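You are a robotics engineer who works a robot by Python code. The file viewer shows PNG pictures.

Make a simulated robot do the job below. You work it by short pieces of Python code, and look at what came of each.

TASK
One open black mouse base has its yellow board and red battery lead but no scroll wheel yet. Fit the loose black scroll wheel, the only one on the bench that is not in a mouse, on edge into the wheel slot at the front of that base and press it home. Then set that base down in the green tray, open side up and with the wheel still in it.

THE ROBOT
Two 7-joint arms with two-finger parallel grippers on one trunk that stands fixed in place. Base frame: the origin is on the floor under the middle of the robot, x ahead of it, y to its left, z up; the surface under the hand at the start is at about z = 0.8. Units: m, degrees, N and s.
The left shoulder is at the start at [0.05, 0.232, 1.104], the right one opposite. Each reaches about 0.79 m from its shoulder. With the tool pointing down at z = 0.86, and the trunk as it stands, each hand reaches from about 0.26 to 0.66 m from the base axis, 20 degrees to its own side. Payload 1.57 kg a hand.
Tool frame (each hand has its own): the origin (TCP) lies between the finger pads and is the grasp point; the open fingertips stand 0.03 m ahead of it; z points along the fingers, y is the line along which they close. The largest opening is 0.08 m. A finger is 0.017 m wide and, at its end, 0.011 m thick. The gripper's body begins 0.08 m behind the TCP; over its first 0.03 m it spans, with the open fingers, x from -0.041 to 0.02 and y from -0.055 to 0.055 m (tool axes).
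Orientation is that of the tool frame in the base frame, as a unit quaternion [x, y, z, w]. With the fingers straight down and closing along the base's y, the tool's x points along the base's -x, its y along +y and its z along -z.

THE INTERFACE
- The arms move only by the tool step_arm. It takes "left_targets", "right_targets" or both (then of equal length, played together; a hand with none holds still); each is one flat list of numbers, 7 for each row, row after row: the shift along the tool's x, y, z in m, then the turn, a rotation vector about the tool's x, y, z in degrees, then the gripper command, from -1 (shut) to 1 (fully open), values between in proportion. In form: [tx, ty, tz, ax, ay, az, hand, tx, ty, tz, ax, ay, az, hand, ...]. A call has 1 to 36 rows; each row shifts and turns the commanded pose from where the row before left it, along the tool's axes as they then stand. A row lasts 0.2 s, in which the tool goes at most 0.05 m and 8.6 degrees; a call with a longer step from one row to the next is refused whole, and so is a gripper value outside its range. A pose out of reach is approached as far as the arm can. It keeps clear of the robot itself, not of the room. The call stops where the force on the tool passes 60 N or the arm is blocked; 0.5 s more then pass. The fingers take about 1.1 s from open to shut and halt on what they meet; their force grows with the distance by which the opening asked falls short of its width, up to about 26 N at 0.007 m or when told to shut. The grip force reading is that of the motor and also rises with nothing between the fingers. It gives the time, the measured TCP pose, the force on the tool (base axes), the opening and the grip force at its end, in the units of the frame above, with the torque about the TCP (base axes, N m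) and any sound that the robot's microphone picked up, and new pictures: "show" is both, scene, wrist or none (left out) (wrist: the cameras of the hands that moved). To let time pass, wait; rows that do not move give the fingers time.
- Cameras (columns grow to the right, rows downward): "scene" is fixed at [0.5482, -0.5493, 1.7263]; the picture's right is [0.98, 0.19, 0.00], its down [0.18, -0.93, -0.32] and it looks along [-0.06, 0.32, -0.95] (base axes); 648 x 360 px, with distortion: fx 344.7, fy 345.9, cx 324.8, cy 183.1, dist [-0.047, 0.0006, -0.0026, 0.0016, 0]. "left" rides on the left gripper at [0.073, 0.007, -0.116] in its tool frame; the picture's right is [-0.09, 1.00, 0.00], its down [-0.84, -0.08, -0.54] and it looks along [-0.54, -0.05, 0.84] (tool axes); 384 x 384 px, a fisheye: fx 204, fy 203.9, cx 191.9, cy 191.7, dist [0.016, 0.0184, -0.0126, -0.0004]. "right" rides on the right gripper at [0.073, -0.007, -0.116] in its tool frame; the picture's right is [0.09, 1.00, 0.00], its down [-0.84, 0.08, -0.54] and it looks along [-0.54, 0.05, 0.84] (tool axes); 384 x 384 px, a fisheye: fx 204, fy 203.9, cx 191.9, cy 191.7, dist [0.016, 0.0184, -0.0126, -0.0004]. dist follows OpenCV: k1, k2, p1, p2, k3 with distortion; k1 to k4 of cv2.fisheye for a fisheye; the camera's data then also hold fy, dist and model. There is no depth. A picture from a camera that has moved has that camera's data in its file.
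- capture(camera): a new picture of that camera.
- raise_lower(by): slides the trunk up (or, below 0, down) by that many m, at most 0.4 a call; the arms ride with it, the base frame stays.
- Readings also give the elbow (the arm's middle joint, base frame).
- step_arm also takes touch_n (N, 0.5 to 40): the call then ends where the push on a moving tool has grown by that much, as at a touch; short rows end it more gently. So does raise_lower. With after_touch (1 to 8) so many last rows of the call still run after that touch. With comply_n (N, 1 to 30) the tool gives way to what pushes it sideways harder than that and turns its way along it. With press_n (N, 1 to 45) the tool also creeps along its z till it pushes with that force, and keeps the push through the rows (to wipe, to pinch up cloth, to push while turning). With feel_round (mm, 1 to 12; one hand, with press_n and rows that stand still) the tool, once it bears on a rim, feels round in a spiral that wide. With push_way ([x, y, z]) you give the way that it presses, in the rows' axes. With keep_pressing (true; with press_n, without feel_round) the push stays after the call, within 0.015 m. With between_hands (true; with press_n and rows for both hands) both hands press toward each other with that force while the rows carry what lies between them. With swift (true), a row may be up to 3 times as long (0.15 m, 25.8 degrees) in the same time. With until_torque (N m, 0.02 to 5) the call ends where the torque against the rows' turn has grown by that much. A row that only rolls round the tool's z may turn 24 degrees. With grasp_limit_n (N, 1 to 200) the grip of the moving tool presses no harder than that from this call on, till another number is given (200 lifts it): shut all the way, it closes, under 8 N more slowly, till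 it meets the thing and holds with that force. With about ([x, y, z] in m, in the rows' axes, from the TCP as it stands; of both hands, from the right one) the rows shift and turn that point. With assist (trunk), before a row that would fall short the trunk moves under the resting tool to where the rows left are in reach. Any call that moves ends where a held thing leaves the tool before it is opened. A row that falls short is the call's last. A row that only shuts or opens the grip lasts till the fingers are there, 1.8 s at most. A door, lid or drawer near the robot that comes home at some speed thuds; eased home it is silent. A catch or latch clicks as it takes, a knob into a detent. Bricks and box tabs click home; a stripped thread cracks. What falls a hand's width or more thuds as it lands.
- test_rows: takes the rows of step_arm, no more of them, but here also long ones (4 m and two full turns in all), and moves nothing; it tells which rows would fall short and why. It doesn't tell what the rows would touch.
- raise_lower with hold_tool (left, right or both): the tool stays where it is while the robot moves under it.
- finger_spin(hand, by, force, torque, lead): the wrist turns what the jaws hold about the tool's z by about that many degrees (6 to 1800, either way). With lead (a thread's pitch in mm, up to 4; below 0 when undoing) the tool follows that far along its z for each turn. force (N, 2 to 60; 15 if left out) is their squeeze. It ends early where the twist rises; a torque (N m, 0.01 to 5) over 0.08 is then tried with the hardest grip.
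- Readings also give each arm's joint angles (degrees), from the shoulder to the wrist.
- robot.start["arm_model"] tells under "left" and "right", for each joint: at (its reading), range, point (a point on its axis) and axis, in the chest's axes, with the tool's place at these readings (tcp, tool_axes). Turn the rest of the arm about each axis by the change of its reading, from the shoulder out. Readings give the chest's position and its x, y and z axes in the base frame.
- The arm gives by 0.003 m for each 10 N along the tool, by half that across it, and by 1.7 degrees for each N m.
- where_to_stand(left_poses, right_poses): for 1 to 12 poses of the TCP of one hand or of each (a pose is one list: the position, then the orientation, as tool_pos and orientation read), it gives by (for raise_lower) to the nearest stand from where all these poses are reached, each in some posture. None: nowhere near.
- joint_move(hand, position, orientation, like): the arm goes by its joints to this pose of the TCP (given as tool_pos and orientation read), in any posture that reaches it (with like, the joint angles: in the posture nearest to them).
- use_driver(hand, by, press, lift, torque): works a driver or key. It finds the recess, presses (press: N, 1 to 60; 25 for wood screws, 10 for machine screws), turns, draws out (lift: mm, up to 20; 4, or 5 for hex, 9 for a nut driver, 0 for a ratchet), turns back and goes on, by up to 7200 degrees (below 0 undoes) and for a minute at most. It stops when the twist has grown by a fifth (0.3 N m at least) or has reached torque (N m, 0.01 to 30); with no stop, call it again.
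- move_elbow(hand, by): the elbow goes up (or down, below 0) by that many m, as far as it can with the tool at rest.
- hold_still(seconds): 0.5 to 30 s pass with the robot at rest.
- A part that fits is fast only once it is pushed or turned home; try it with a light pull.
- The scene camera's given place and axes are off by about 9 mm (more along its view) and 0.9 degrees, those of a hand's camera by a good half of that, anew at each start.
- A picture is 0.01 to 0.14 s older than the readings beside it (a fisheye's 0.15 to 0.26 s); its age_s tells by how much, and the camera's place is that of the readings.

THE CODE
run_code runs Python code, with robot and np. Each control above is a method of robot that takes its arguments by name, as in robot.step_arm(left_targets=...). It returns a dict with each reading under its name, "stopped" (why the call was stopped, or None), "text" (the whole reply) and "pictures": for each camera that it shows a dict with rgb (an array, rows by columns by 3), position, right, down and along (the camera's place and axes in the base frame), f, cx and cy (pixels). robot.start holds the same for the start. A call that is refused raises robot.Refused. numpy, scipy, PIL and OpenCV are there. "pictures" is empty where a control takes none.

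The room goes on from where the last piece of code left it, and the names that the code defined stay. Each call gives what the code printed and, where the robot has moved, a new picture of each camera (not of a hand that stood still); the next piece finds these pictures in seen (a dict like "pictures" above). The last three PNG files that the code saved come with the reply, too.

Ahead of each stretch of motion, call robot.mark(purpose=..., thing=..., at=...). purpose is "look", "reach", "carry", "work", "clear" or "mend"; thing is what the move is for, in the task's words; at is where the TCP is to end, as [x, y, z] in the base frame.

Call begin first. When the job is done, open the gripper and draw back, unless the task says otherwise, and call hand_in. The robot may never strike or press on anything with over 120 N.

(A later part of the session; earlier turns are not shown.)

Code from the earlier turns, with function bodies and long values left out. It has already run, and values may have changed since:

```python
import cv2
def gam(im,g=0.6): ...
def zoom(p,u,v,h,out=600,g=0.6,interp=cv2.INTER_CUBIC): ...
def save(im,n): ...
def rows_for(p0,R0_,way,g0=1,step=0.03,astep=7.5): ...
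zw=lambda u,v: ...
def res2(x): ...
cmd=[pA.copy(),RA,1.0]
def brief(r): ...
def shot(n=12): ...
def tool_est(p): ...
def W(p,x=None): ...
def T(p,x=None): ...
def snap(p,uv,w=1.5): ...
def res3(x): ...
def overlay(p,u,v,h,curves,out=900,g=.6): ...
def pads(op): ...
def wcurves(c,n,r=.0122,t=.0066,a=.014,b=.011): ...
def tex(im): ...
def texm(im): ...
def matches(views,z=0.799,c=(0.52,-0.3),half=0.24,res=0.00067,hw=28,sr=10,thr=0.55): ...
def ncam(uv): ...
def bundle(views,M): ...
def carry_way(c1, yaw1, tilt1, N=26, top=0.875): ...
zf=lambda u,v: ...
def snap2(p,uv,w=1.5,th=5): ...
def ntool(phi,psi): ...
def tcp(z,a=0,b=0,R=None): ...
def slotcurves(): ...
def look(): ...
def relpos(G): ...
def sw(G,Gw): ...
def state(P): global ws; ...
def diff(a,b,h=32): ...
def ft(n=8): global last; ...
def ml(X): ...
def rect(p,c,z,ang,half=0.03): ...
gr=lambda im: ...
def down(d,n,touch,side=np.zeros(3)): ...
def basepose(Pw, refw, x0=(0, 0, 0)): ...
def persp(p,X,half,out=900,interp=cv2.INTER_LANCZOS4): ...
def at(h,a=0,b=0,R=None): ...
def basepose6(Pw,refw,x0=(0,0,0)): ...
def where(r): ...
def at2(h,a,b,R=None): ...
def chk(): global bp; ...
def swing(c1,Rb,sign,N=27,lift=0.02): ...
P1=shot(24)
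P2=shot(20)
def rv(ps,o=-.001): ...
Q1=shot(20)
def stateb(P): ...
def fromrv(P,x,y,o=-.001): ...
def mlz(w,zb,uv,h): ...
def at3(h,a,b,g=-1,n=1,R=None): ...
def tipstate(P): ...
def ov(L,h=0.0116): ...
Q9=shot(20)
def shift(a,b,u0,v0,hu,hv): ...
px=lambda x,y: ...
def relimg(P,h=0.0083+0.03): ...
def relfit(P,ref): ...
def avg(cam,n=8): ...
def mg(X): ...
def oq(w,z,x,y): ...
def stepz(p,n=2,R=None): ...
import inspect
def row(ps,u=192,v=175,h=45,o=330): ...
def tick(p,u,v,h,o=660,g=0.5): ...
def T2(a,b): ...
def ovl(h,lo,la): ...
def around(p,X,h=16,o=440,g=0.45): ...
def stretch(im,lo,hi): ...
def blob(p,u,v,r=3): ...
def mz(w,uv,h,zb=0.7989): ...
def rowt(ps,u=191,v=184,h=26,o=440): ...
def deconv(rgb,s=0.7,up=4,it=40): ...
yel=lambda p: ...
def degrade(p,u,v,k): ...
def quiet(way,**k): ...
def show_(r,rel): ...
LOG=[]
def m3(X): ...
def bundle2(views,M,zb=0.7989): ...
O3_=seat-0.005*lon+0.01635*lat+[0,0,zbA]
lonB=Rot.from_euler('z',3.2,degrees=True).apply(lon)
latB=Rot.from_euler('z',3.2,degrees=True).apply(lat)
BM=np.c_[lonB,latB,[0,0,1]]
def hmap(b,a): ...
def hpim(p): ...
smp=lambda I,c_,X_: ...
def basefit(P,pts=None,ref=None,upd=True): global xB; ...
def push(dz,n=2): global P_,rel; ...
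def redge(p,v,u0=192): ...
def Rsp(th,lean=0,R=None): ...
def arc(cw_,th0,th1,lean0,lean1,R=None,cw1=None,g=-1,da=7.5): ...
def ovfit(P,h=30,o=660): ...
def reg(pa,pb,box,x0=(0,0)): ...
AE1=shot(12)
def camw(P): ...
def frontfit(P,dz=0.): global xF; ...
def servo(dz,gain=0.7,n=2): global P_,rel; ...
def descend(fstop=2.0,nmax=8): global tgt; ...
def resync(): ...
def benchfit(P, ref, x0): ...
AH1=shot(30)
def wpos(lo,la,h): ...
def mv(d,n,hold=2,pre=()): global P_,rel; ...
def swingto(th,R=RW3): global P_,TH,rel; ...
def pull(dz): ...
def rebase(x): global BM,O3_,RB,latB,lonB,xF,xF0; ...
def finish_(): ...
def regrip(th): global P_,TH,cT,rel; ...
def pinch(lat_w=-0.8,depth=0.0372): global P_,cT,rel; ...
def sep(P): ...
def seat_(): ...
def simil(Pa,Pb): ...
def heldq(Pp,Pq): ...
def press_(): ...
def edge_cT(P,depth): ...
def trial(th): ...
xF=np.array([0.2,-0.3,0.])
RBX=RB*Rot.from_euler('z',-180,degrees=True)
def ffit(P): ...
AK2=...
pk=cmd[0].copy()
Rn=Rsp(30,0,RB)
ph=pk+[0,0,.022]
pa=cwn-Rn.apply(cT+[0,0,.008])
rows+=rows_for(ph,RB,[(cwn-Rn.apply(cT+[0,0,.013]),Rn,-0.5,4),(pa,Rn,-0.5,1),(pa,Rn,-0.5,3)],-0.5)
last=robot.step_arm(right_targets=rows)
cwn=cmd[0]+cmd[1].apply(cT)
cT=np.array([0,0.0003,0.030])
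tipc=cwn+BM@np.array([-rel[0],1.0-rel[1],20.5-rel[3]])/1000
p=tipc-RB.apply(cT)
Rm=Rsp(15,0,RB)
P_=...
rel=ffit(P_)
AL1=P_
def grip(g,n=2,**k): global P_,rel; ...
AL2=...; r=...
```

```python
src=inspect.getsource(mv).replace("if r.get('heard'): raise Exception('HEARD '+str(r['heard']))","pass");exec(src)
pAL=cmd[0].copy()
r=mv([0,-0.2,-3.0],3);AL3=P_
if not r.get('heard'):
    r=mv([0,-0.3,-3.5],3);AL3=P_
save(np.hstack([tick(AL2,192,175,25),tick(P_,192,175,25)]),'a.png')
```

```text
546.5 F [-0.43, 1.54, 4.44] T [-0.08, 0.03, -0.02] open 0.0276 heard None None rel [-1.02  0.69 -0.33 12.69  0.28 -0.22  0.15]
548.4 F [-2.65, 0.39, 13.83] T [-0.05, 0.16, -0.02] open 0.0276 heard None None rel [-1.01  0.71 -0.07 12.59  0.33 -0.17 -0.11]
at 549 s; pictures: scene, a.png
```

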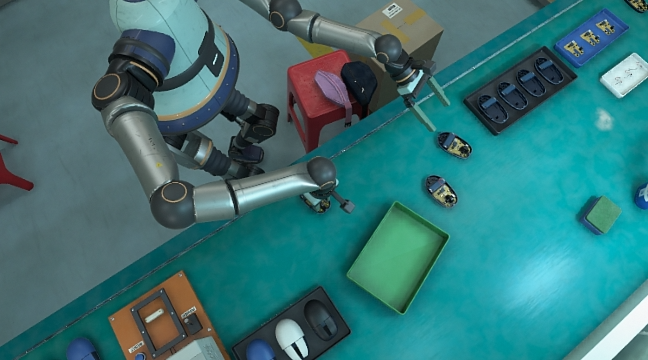

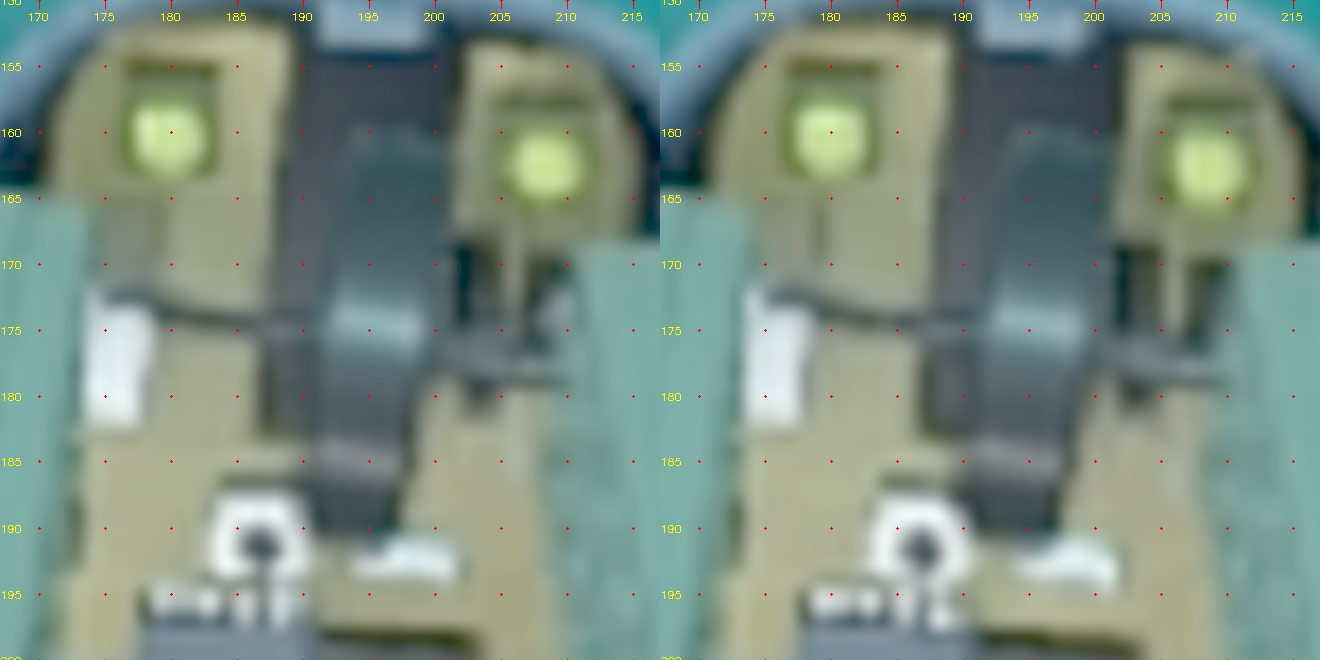

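```python
r=mv([0,0.4,6.0],5)
for g_v in (-0.44,-0.385,-0.33,-0.27,-0.2):
    if r.get('heard'): break
    r=grip(g_v,2)
AL4=P_
save(np.hstack([tick(AL1,192,175,25),tick(P_,192,175,25)]),'a.png')
```

```text
552.7 F [-0.26, -0.48, 1.4] T [-0.02, 0.05, 0.0] open 0.0276 heard None None rel [-0.91  0.63 -0.24 13.05  0.08 -0.22  0.06]
559.0 F [-0.92, -0.32, 1.63] T [-0.08, 0.08, 0.0] open 0.0279 heard None None rel [-0.99  0.59 -0.25 12.83 -0.09  0.35  0.12]
grip force 14.2
559.9 F [-0.36, -0.44, 0.48] T [-0.04, 0.02, 0.0] open 0.0281 heard None None rel [-1.01  0.59 -0.33 12.89 -0.28  0.38  0.17]
grip force 8.7
560.6 F [-0.06, -0.16, 1.62] T [-0.04, -0.01, 0.01] open 0.0289 heard pop None rel [-1.04  0.5  -0.33 12.71 -0.17  0.47  0.16]
grip force 3.2
at 561 s; pictures: scene, a.png
```

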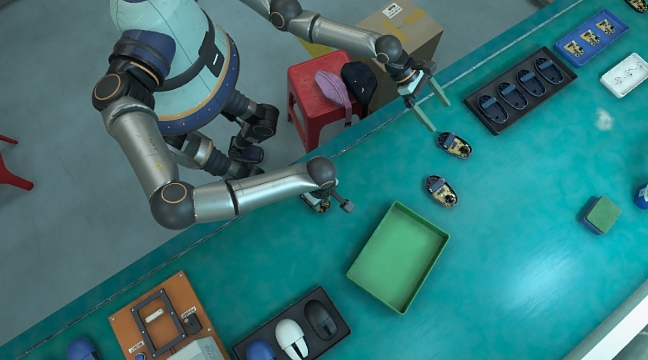

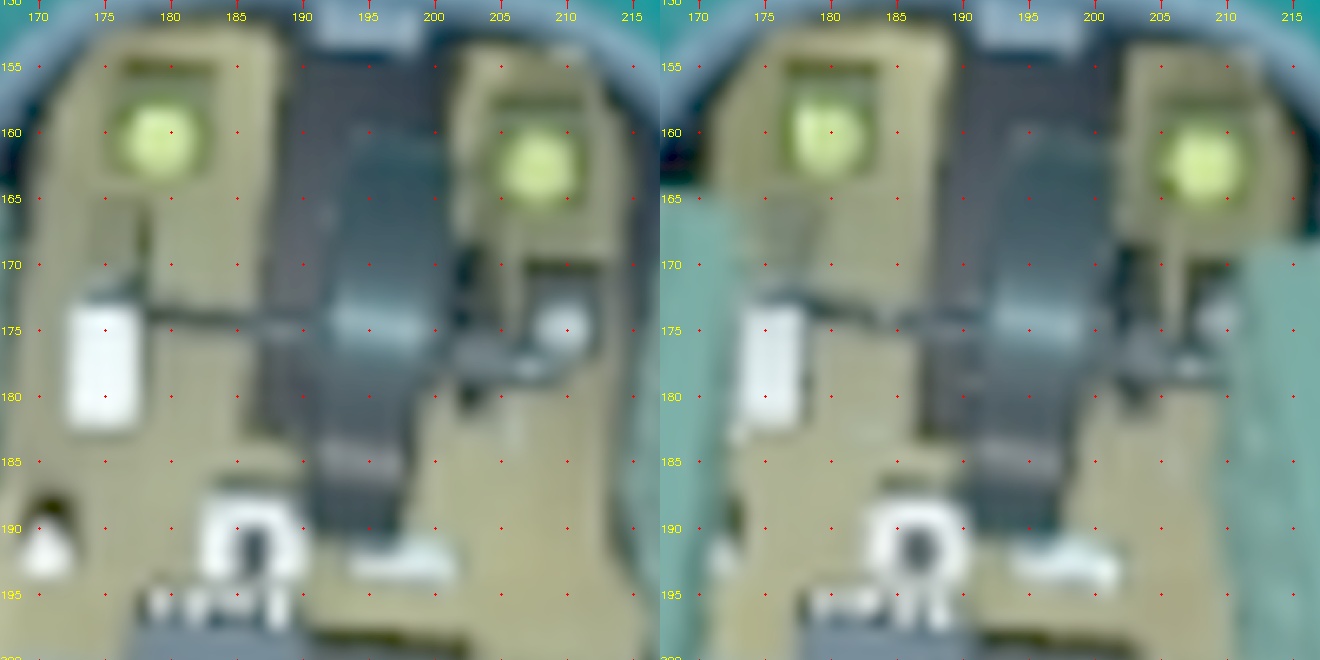

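```python
ims=[tick(P1,193,151,9,440,.6),tick(Q1,187,173,9,440,.6),tick(P2,192,168,9,440,.6)]
ims2=[tick(AE1,177,157,9,440,.8),tick(AH1,186,168,9,440,.6),tick(AL1,177,174,9,440,.7)]
save(np.vstack([np.hstack(ims),np.hstack(ims2)]),'a.png')
g=P1['rgb'].astype(float)@[.299,.587,.114]
for v in range(146,157):print(v,g[v,185:200].round().astype(int))
def wshift(a,b): return 'wheel',reg(a,b,(190,202,170,192)),'sw',reg(a,b,(175,184,153,165)),reg(a,b,(203,213,155,167)),'boss',reg(a,b,(181,190,186,198)),'enc',reg(a,b,(175,180,178,185)),'tab',reg(a,b,(188,202,146,155)),'post',reg(a,b,(202,206,167,174))
for nm_ in ('AL2','AL3','AL4'): print(nm_,*wshift(AL1,globals()[nm_]))
for l in LOG[-4:-1]: print(l[0]['right_finger_force'],*wshift(AL1,l[1]))
```

```text
146 [ 72  52  56 125 214 241 233 228 206 208 190 164 147  89  66]
147 [146 116 100 110 213 252 253 252 252 253 252 244 197  77  49]
148 [171 164 149 114 195 243 249 250 251 252 252 244 183  61  18]
149 [167 164 155 108 117 142 166 186 210 240 248 236 184  84  49]
150 [164 162 148  75  57  60  69  78  84  95  99  98 100  88  89]
151 [160 156 134  55  34  31  32  42  42  38  35  46  84 100 107]
152 [151 143 114  46  31  30  31  43  45  38  36  54  99 107 106]
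153 [140 130  99  44  28  27  29  31  31  30  32  56 106 108  99]
154 [136 127 106  72  48  39  38  37  37  38  45  71 114 114  96]
155 [136 133 129 124 120 119 117 109 108 105  98  98 118 115  90]
156 [133 131 131 134 133 134 133 130 129 128 122 117 119 117  90]
AL2 wheel [-0.03 -0.15] sw [ 0.46 -0.16] [ 0.55 -0.12] boss [ 0.5  -0.12] enc [0.38 0.1 ] tab [ 0.36 -0.24] post [ 0.24 -0.47]
AL3 wheel [ 0.   -0.13] sw [ 0.72 -0.19] [0.7  0.03] boss [0.49 0.03] enc [0.18 0.06] tab [ 0.48 -0.01] post [ 0.1  -0.14]
AL4 wheel [ 0.03 -0.2 ] sw [ 0.3  -0.17] [ 0.35 -0.2 ] boss [0.32 0.02] enc [-0.08  0.04] tab [ 0.33 -0.09] post [-0.06 -0.16]
23.6 wheel [-0.08 -0.18] sw [ 0.49 -0.17] [ 0.57 -0.23] boss [ 0.59 -0.13] enc [0.33 0.09] tab [ 0.42 -0.19] post [ 0.23 -0.39]
14.2 wheel [-0.02 -0.21] sw [ 0.56 -0.14] [ 0.56 -0.14] boss [0.42 0.04] enc [0.09 0.  ] tab [ 0.41 -0.08] post [ 0.1  -0.19]
8.7 wheel [ 0.   -0.21] sw [ 0.41 -0.19] [ 0.46 -0.33] boss [ 0.41 -0.03] enc [ 0.04 -0.01] tab [ 0.35 -0.15] post [ 0.02 -0.39]
at 561 s; pictures: a.png
```

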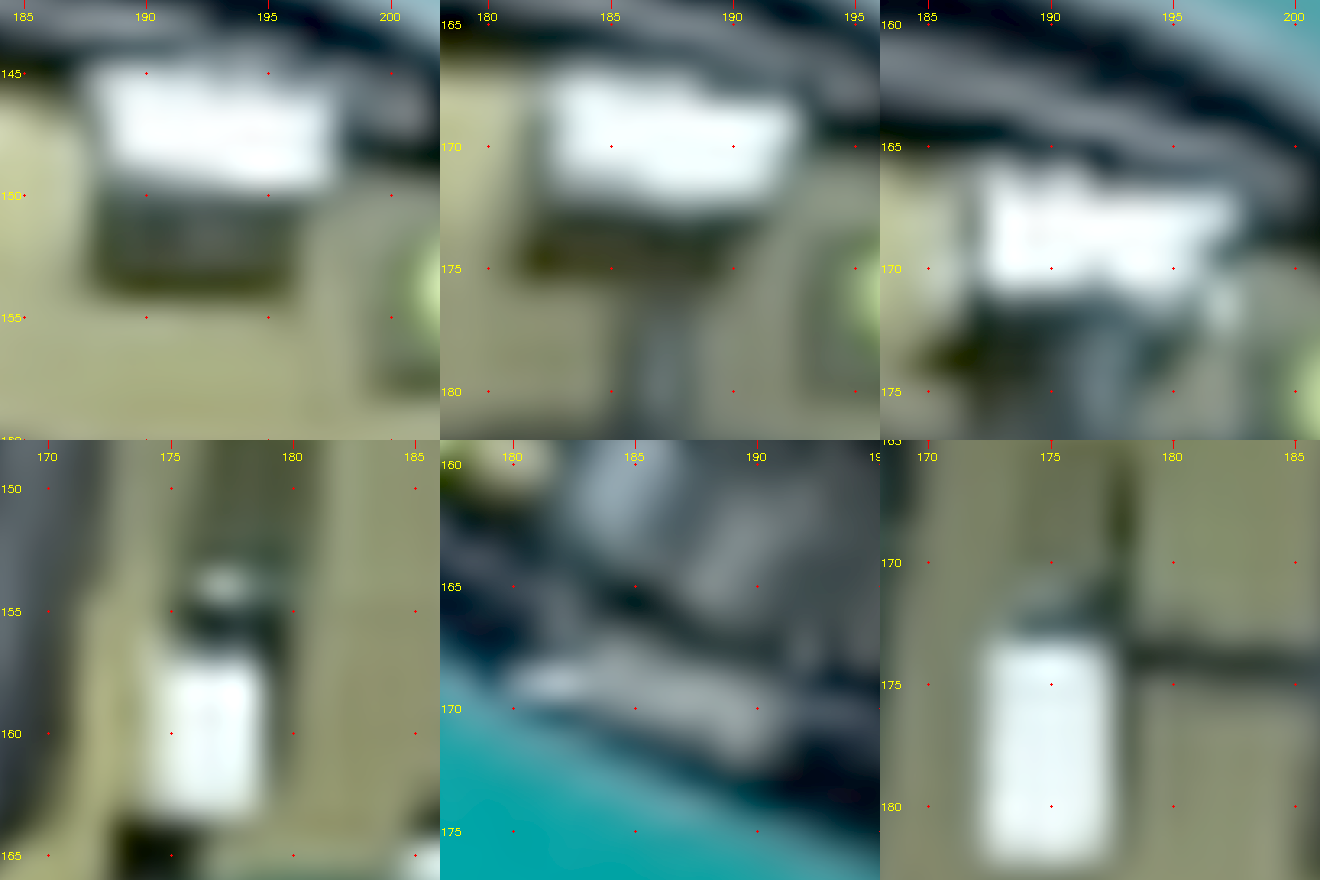

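```python
rebase([-0.3,0.2,0.1]);xB=np.zeros(4)
tipc=cmd[0]+cmd[1].apply(cT);pk=cmd[0].copy();R0_=cmd[1]
t2=tipc+BM@np.array([-0.3-rel[0],-2.5-rel[1],22.3-rel[3]])/1000;p=t2-RB.apply(cT)
robot.mark(purpose='mend',thing='scroll wheel',at=[float(x) for x in p])
r,P_=quiet([(pk+[0,0,.001],R0_,-0.12,2),(pk+[0,0,.002],R0_,-0.12,1),(pk+[0,0,.011],R0_,-0.12,2),(p+[0,0,.001],RB,-0.55,2),(p,RB,-0.6,1),(p,RB,-0.6,2)]);rel=ffit(P_);show_(r,np.r_[rel,xF]);AM1=P_
save(np.hstack([tick(P_,192,170,25),ovfit(P_)]),'a.png')
```

```text
base [ 0.4882 -0.2972  0.7989] -34.699999999999996
563.1 F [-0.05, 0.01, -0.49] T [0.0, 0.0, -0.02] open 0.018 heard None None rel [-0.07 -3.16 -0.41 21.27  0.66 -0.32  0.16]
at 563 s; pictures: scene, right, a.png
```

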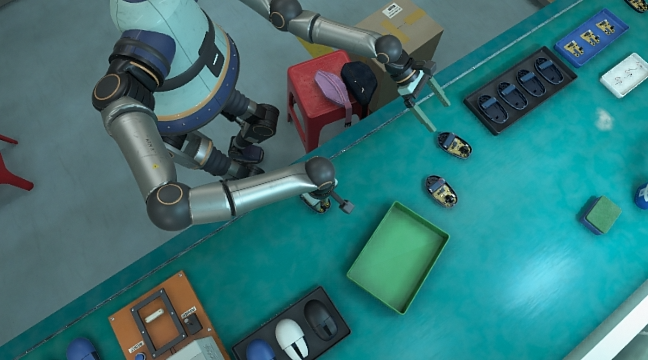

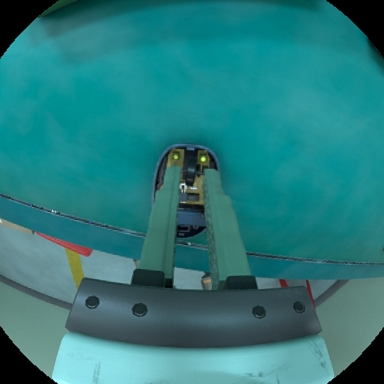

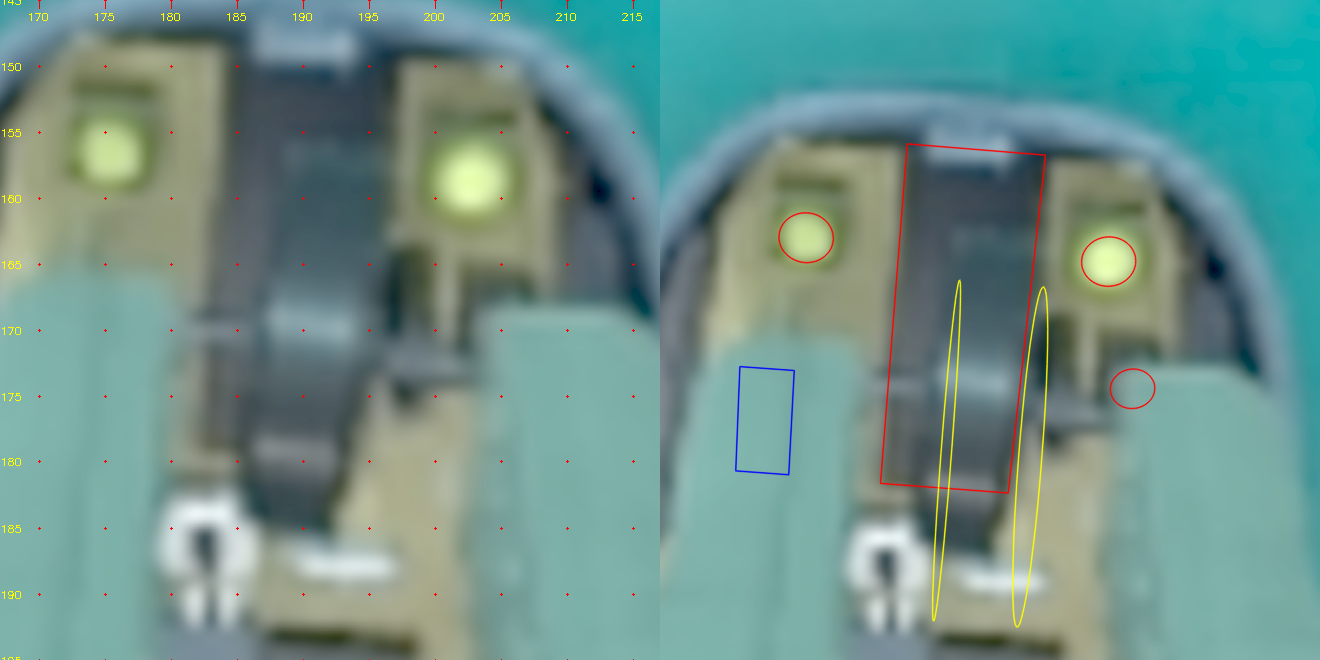

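```python
p=cmd[0]+0.0003*latB
r,P_=quiet([(p,RB,-0.6,1),(p,RB,-1,1),(p,RB,-1,2)]);cT=np.array([0.0002,0.0003,0.0363]);rel=ffit(P_);show_(r,np.r_[rel,xF]);AM2=P_
print(relfit2(AM2,Q9,[-1.4,-2.6,-.5,1]))
r=mv([0,0,1.5],2);print(relfit2(P_,Q9,[-1.4,-2.6,-.5,2]))
save(np.hstack([ovfit(AM2),ovfit(P_)]),'a.png')
```

```text
564.4 F [0.0, 0.06, -0.03] T [0.01, 0.02, -0.01] open 0.0057 heard None None rel [-0.17 -2.96  0.19 14.8   0.05 -0.16 -0.05]
[-1.3901 -2.4815 -0.0913  1.5171]
565.3 F [-0.07, -0.11, 0.14] T [0.04, 0.0, -0.02] open 0.0057 heard None None rel [ 0.63 -2.91  0.17 17.57 -1.02  0.21 -0.04]
[-1.3149 -2.5414 -0.0904  2.6947]
at 565 s; pictures: scene, right, a.png
```

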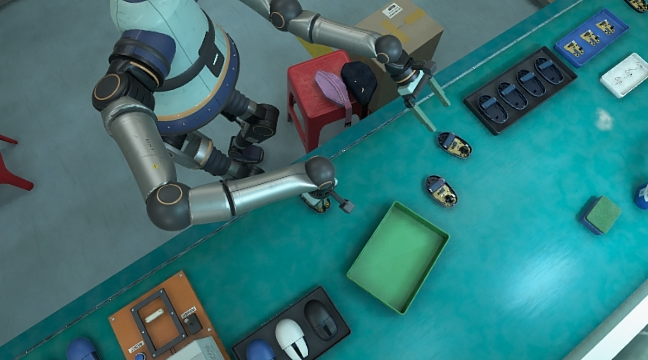

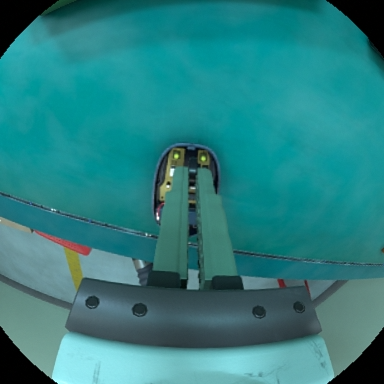

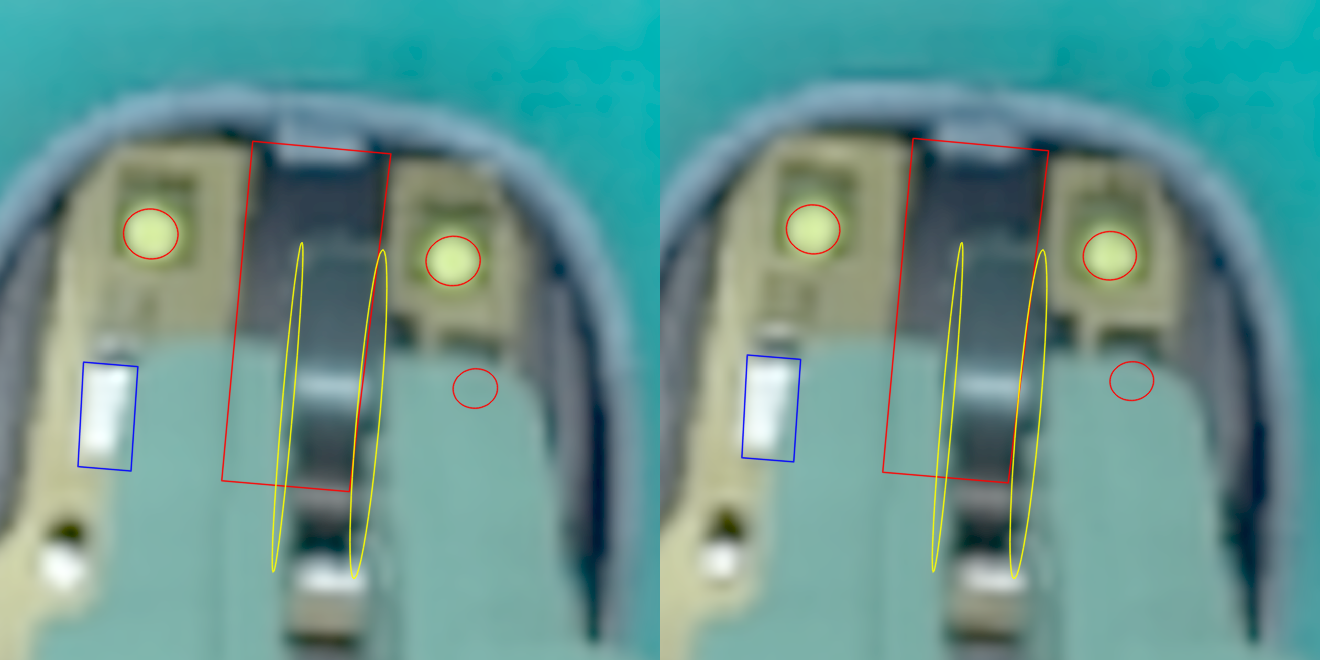

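```python
import inspect
S_=avg('scene',8); Lp=avg('left',8); Rp=avg('right',8)
save(cv2.resize(gam(S_['rgb'],0.7),None,fx=2,fy=2,interpolation=cv2.INTER_CUBIC),'/tmp/s.png')
save(cv2.resize(gam(Lp['rgb'],0.6),None,fx=2.5,fy=2.5,interpolation=cv2.INTER_CUBIC),'/tmp/l.png')
save(cv2.resize(gam(Rp['rgb'],0.6),None,fx=2.5,fy=2.5,interpolation=cv2.INTER_CUBIC),'/tmp/r.png')
```

```text
at 565 s; pictures: s.png, l.png, r.png
```

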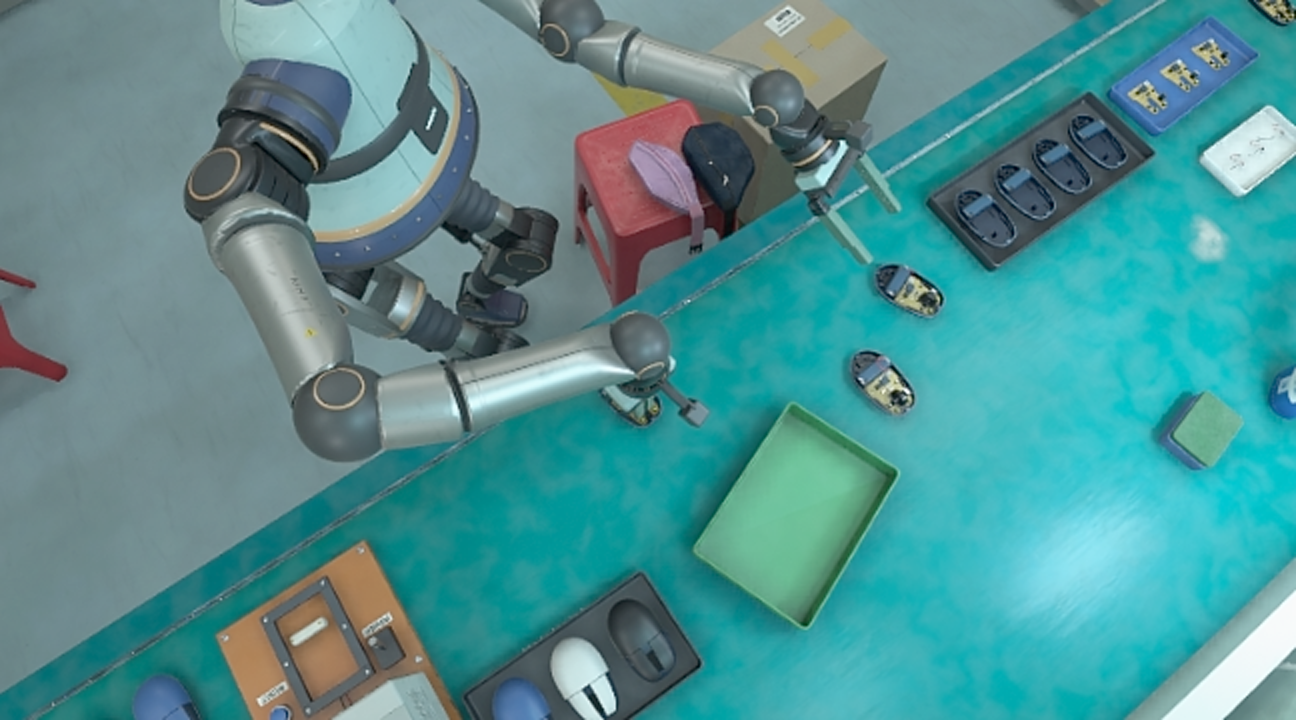

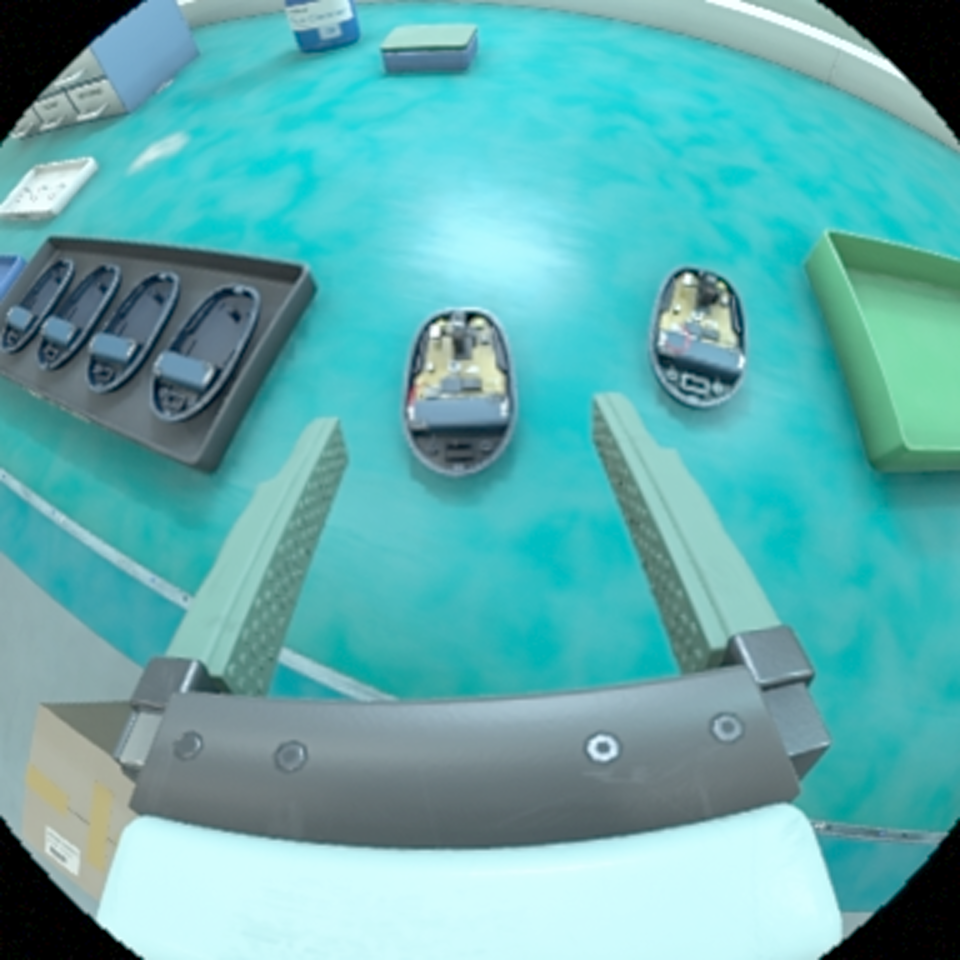

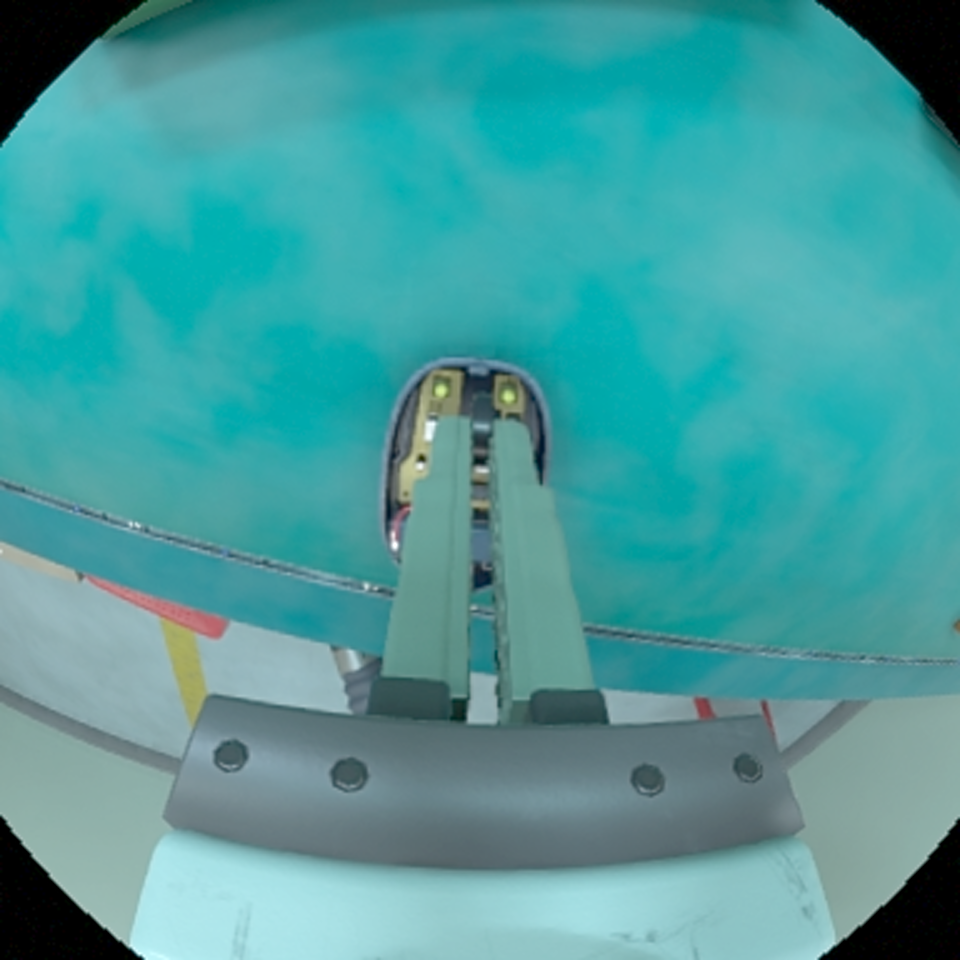

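```python
print(len(LOG))
for i,(r,P,re) in enumerate(LOG):
    F_=np.array(r.get('right_mean force',r['right_contact_force']),float)
    pl=(np.array(r['right_tool_pos'])-O3_)@np.array(BM).T*1000 if np.array(BM).shape==(3,3) else None
    print(i,r['clock'],'F',np.round(np.array(BM)@F_,1) if False else np.round(F_,1),'op',r['right_opening'],'rel',np.round(re,1),r.get('heard') or '')
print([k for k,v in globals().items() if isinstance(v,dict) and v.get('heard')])
print(BM)
```

```text
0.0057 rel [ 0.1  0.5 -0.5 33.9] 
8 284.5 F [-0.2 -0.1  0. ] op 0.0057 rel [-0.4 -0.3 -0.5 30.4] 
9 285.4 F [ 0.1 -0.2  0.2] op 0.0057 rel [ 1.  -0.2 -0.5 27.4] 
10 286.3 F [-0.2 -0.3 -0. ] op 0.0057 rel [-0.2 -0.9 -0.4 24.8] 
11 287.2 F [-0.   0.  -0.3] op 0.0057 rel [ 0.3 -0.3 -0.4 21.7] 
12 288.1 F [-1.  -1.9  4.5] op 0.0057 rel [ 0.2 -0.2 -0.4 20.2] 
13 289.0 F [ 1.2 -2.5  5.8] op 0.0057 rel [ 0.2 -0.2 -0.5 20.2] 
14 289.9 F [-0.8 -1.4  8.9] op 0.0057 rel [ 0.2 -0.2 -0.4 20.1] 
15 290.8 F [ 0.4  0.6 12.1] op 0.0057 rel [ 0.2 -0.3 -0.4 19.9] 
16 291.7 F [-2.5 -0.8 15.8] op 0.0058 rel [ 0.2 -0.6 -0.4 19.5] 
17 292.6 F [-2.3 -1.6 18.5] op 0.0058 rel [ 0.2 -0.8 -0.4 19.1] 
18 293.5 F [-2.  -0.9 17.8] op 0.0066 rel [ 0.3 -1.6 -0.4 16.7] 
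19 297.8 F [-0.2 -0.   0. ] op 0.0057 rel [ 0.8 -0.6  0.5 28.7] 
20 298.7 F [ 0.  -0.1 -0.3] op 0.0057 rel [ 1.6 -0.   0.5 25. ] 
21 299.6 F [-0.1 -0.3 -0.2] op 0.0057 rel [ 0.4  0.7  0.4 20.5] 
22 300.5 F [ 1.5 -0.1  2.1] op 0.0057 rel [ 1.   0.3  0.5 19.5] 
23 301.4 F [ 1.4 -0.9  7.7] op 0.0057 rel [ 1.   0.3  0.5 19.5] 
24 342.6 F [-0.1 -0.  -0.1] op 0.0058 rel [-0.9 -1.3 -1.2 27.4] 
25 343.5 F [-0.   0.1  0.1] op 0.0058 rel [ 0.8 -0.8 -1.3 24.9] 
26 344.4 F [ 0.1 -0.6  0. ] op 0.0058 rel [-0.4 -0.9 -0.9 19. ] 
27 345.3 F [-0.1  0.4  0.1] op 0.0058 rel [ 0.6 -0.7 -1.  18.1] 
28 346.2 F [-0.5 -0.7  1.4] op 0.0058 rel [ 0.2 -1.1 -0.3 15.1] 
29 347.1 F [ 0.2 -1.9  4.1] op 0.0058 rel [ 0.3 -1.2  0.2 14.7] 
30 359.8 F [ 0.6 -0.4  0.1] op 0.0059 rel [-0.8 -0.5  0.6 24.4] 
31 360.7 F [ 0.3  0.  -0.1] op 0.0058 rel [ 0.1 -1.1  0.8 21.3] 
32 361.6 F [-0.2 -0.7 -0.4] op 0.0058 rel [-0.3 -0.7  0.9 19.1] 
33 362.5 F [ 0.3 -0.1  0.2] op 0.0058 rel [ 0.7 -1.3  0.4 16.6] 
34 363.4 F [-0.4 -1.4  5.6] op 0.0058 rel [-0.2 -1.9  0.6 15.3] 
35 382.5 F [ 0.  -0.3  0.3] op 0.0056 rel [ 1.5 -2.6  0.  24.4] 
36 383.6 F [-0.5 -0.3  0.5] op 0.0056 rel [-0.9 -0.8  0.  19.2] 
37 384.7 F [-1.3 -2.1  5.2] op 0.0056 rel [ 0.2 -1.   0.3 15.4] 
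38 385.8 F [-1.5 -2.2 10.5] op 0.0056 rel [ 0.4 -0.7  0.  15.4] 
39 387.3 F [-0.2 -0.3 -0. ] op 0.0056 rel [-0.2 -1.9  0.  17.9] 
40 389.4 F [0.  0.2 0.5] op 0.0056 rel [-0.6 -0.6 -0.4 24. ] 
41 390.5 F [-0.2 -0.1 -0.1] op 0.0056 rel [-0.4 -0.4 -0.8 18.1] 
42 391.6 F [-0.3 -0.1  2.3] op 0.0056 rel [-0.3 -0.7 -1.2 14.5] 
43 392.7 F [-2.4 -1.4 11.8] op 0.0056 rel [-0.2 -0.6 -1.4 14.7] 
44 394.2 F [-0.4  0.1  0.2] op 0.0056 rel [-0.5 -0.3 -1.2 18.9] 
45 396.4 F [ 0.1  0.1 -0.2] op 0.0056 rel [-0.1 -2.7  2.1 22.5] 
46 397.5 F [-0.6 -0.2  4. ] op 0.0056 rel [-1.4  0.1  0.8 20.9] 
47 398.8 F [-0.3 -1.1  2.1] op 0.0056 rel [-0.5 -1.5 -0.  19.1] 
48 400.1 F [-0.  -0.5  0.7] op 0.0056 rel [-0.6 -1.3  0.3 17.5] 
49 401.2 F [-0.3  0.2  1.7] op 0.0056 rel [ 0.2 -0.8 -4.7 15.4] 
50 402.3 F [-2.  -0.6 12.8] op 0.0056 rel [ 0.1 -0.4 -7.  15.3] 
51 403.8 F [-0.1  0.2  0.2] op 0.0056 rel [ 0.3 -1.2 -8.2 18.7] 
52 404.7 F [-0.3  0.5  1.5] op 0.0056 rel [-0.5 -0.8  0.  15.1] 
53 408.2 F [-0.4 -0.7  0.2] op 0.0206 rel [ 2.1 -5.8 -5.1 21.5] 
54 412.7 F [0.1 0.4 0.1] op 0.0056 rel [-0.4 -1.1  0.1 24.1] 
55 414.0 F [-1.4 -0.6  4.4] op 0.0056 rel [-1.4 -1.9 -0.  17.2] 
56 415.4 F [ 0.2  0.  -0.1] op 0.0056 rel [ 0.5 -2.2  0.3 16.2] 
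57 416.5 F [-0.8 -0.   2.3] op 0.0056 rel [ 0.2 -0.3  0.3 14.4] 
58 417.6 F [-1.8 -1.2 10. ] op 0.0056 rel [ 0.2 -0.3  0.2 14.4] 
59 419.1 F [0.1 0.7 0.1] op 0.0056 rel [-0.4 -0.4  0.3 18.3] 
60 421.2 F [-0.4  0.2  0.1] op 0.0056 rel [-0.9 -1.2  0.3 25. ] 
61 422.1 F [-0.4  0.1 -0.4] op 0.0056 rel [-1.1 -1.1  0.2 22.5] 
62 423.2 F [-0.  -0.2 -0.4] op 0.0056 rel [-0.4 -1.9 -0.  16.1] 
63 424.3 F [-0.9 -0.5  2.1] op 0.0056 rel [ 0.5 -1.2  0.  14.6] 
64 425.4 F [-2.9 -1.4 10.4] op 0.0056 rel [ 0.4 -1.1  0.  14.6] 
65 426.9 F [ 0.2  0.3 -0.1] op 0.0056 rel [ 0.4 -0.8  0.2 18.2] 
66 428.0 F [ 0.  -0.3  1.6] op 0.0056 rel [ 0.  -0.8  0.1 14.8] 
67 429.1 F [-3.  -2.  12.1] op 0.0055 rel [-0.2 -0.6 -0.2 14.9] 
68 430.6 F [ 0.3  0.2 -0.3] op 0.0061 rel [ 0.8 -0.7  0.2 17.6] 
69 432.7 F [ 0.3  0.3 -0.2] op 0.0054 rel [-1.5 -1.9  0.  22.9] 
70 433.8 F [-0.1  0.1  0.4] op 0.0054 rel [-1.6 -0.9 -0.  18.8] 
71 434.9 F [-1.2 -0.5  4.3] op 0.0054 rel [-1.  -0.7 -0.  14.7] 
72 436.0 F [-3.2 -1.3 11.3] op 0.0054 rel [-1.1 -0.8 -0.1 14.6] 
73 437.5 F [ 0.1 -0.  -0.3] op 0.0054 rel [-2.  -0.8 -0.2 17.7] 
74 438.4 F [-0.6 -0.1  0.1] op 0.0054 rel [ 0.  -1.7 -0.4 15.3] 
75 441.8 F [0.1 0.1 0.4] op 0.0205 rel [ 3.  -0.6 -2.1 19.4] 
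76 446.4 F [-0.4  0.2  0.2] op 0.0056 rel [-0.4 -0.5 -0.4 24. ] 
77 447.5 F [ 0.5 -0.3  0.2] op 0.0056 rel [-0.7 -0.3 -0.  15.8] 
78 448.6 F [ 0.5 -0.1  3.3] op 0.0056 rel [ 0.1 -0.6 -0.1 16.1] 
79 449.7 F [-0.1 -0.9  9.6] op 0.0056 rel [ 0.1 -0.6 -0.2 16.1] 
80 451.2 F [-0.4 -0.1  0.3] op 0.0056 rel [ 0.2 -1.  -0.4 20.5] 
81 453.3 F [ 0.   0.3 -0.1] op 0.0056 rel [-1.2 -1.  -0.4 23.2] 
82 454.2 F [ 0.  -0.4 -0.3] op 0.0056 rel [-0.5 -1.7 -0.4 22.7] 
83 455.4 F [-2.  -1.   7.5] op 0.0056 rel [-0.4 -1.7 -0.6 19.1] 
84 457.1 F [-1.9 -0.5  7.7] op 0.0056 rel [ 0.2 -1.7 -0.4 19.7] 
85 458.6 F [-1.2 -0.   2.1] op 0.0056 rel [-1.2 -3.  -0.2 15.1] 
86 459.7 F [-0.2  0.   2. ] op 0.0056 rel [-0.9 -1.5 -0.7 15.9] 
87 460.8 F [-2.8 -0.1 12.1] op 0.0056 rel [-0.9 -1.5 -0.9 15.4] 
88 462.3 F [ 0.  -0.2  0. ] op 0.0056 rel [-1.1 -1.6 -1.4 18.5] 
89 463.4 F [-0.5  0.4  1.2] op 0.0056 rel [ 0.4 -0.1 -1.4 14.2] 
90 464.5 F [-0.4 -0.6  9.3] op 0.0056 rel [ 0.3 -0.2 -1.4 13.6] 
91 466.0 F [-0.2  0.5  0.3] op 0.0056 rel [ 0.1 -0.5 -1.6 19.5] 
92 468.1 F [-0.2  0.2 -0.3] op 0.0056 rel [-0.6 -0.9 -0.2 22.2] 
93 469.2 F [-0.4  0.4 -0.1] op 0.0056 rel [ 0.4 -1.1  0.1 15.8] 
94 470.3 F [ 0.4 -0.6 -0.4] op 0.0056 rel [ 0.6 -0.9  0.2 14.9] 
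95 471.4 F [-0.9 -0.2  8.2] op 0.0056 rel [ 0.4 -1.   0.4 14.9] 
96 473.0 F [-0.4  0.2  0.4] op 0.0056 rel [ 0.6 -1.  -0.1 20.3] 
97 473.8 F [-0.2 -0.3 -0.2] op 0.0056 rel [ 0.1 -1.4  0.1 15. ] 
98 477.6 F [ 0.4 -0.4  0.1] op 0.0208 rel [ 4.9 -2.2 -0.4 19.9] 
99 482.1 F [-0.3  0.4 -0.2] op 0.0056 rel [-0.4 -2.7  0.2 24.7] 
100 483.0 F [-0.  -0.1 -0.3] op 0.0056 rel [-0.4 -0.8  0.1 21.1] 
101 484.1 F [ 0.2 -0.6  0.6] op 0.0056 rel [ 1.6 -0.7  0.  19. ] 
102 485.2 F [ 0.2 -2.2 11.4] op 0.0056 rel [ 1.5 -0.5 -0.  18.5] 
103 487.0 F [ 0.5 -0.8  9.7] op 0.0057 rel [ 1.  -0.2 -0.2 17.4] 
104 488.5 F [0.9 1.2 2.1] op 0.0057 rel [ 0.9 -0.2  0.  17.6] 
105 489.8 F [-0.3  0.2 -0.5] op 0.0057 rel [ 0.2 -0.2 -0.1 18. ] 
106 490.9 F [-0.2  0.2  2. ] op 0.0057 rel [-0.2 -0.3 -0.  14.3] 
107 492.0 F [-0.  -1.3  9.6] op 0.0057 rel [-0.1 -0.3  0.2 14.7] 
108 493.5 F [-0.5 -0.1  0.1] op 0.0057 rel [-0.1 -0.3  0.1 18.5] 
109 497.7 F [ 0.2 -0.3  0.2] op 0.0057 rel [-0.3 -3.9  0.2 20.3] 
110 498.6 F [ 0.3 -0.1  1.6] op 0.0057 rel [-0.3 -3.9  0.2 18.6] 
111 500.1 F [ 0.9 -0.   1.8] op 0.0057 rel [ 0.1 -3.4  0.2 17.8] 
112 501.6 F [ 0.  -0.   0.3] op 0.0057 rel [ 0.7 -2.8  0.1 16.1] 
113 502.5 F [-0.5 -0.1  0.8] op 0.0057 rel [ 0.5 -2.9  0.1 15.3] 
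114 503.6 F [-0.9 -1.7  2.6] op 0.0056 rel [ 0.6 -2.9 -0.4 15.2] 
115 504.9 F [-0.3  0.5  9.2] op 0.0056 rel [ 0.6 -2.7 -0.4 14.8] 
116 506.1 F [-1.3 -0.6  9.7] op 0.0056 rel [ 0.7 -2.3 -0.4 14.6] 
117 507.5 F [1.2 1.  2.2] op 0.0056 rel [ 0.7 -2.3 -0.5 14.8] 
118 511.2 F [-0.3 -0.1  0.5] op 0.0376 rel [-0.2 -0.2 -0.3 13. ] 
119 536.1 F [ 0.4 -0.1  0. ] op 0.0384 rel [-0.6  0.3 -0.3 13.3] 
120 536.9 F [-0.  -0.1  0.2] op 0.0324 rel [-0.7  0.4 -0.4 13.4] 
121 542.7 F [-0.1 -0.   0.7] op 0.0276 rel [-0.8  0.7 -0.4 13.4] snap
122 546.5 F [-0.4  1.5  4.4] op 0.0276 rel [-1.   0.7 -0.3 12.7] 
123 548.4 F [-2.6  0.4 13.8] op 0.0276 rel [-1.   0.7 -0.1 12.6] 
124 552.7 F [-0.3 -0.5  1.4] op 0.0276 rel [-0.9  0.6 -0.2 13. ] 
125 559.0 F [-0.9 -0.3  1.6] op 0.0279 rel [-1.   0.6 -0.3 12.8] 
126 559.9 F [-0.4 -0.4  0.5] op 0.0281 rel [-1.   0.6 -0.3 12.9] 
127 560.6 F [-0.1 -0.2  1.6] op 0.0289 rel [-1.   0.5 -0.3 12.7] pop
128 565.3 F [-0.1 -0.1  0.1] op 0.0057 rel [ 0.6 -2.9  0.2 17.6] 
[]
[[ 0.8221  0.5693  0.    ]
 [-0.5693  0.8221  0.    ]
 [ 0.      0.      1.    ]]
at 565 s; pictures: none, as the robot has not moved
```

```python
for i,(r,P,re) in enumerate(LOG[:8]):
    print(i,r['clock'],np.round(r.get('right_mean force',r['right_contact_force']),1),r['right_opening'],np.round(re,1),r.get('heard') or '')
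print(LOG[121][0]['text']); print(LOG[127][0]['text'])
pics=[k for k,v in globals().items() if isinstance(v,dict) and 'rgb' in v]
print(pics)
ims=[]
for i in [118,120,121,123,126,127]:
    P=LOG[i][1]
    ims.append(zoom(P,192,168,32,440,0.5,cv2.INTER_LANCZOS4))
save(np.vstack([np.hstack(ims[:3]),np.hstack(ims[3:])]),'/tmp/a.png')
```

```text
0 273.6 [-0.1 -0.1 -0.7] 0.0057 [-1.3 -0.9 -0.6 15.1] 
1 274.3 [-1.2 -0.3 -0.9] 0.0057 [-1.   0.3 -0.5 16.4] 
2 275.2 [-0.2 -0.4  0.2] 0.0057 [-1.9  0.9 -0.5 12.3] 
3 276.1 [-0.  -0.4  0.2] 0.0057 [-1.2  0.3 -0.6  9.1] 
4 277.0 [-0.1 -0.5  1.3] 0.0057 [-1.5  0.7 -0.6  6.6] 
5 277.9 [-1.1 -1.2  4.2] 0.0057 [-1.5  0.7 -0.6  6.5] 
6 278.8 [-2.6 -2.4  9.4] 0.0057 [-1.5  0.6 -0.5  6.4] 
7 283.6 [0.2 0.1 0.3] 0.0057 [ 0.1  0.5 -0.5 33.9] 
clock: 542.7
left_tool_pos: [0.7424, -0.0208, 0.9298]
left_orientation: [0.885, -0.162, 0.429, 0.08]
left_contact_force: [0.4, -0.5, -0.1]
left_mean force: [0.04, 0.02, 0.06]
left_wrist_torque: [0.01, 0.01, 0.0]
left_opening: 0.08
left_finger_force: 0.1
left_joint angles: [71.7, -22.6, 10.7, 25.5, -11.8, -45.9, 173.4]
left_elbow: [0.3152, 0.1206, 1.0412]
right_tool_pos: [0.4867, -0.2957, 0.843]
right_orientation: [0.954, -0.301, -0.005, -0.001]
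right_contact_force: [0.4, -0.7, 1.0]
right_mean force: [-0.11, -0.02, 0.69]
right_wrist_torque: [0.01, 0.03, -0.02]
right_opening: 0.0276
right_finger_force: 23.9
right_joint angles: [102.3, 47.7, -119.0, 87.0, -79.7, 71.3, 70.4]
right_elbow: [0.2583, -0.437, 1.1427]
right joints allow a turn about the tool's z of: [100.0, -240.0]
trunk travel left (down, up): [-0.275, 0.167]
chest position: [-0.0002, -0.0003, 1.108]
chest axes: [[1.0, 0.0, 0.0001], [0.0, 1.0, -0.0001], [-0.0001, 0.0001, 1.0]]
heard: snap
clock: 560.6
left_tool_pos: [0.7423, -0.0208, 0.9298]
left_orientation: [0.885, -0.162, 0.43, 0.081]
left_contact_force: [0.5, 0.3, -0.4]
left_mean force: [0.07, -0.14, 0.07]
left_wrist_torque: [-0.02, -0.02, 0.0]
left_opening: 0.08
left_finger_force: 0.1
left_joint angles: [71.7, -22.6, 10.7, 25.5, -11.8, -45.9, 173.4]
left_elbow: [0.3152, 0.1206, 1.0412]
right_tool_pos: [0.4876, -0.2954, 0.8425]
right_orientation: [0.954, -0.301, -0.002, 0.0]
right_contact_force: [0.3, 0.0, 1.0]
right_mean force: [-0.06, -0.16, 1.62]
right_wrist_torque: [-0.04, -0.01, 0.01]
right_opening: 0.0289
right_finger_force: 3.2
right_joint angles: [102.1, 47.7, -118.8, 87.2, -80.1, 71.0, 70.7]
right_elbow: [0.2572, -0.4391, 1.1418]
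right joints allow a turn about the tool's z of: [100.0, -240.0]
trunk travel left (down, up): [-0.275, 0.167]
chest position: [-0.0003, -0.0002, 1.1068]
chest axes: [[1.0, 0.0, 0.0001], [0.0, 1.0, -0.0001], [-0.0001, 0.0001, 1.0]]
heard: pop
['P', 'S0', 'R0', 'L0', 'w', 'A', 'SA', 'LA', 'At', 'R0t', 'B', 'Bt', 'Aw', 'R0w', 'Bw', 'C', 'Ct', 'D', 'Dt', 'Dw', 'F', 'Ft', 'Fw', 'X3', 'G', 'H', 'Gw', 'Hw', 'SH', 'LH', 'I1', 'I2', 'J', 'J2', 'K1', 'K2', 'K3', 'K4', 'L1', 'S1', 'K5', 'L2', 'N1', 'Tp', 'N2', 'N3', 'N4', 'N5', 'O1', 'O2', 'O3', 'P1', 'P1w', 'P2', 'P3', 'P4', 'Q1', 'wQ', 'wP', 'S2', 'Q2', 'wQ2', 'Q3', 'wQ3', 'Q4', 'wQ4', 'Q5', 'wQ5', 'Q6', 'wQ6', 'Q7', 'wQ7', 'Q8', 'wQ8', 'Q9', 'wQ9', 'Q10', 'wQ10', 'Q11', 'wQ11', 'wa', 'wb', 'S3', 'U1', 'wU1', 'U2', 'wU2', 'U3', 'wU3', 'U4', 'wU4', 'V1', 'wV1', 'V2', 'V3', 'V4', 'V5', 'wV5', 'X1', 'X2', 'X4', 'X5', 'X6', 'wX6', 'Y1', 'wY1', 'Y2', 'Sx', 'c_', 'Z1', 'Z2', 'Z3', 'Z4', 'Z5', 'Z6', 'Z7', 'L3', 'S4', 'Z8', 'wZ4', 'wF', 'Z9', 'L4', 'L5', 'P_', 'AA1', 'AA2', 'AB1', 'wAA1', 'wAA2', 'wAB1', 'Tq', 'AC1', 'wA_', 'AD1', 'AE0', 'AE1', 'AF1', 'AF2', 'AG0', 'AG1', 'AG2', 'AG3', 'AG4', 'AH1', 'AI1', 'AI2', 'AI3', 'Pp', 'Pq', 'Pa', 'Pb', 'AJ1', 'AK1', 'AK2', 'AK3', 'AL1', 'AL2', 'AL3', 'AL4', 'AM1', 'AM2', 'S_', 'Lp', 'Rp']
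at 565 s; pictures: a.png
```

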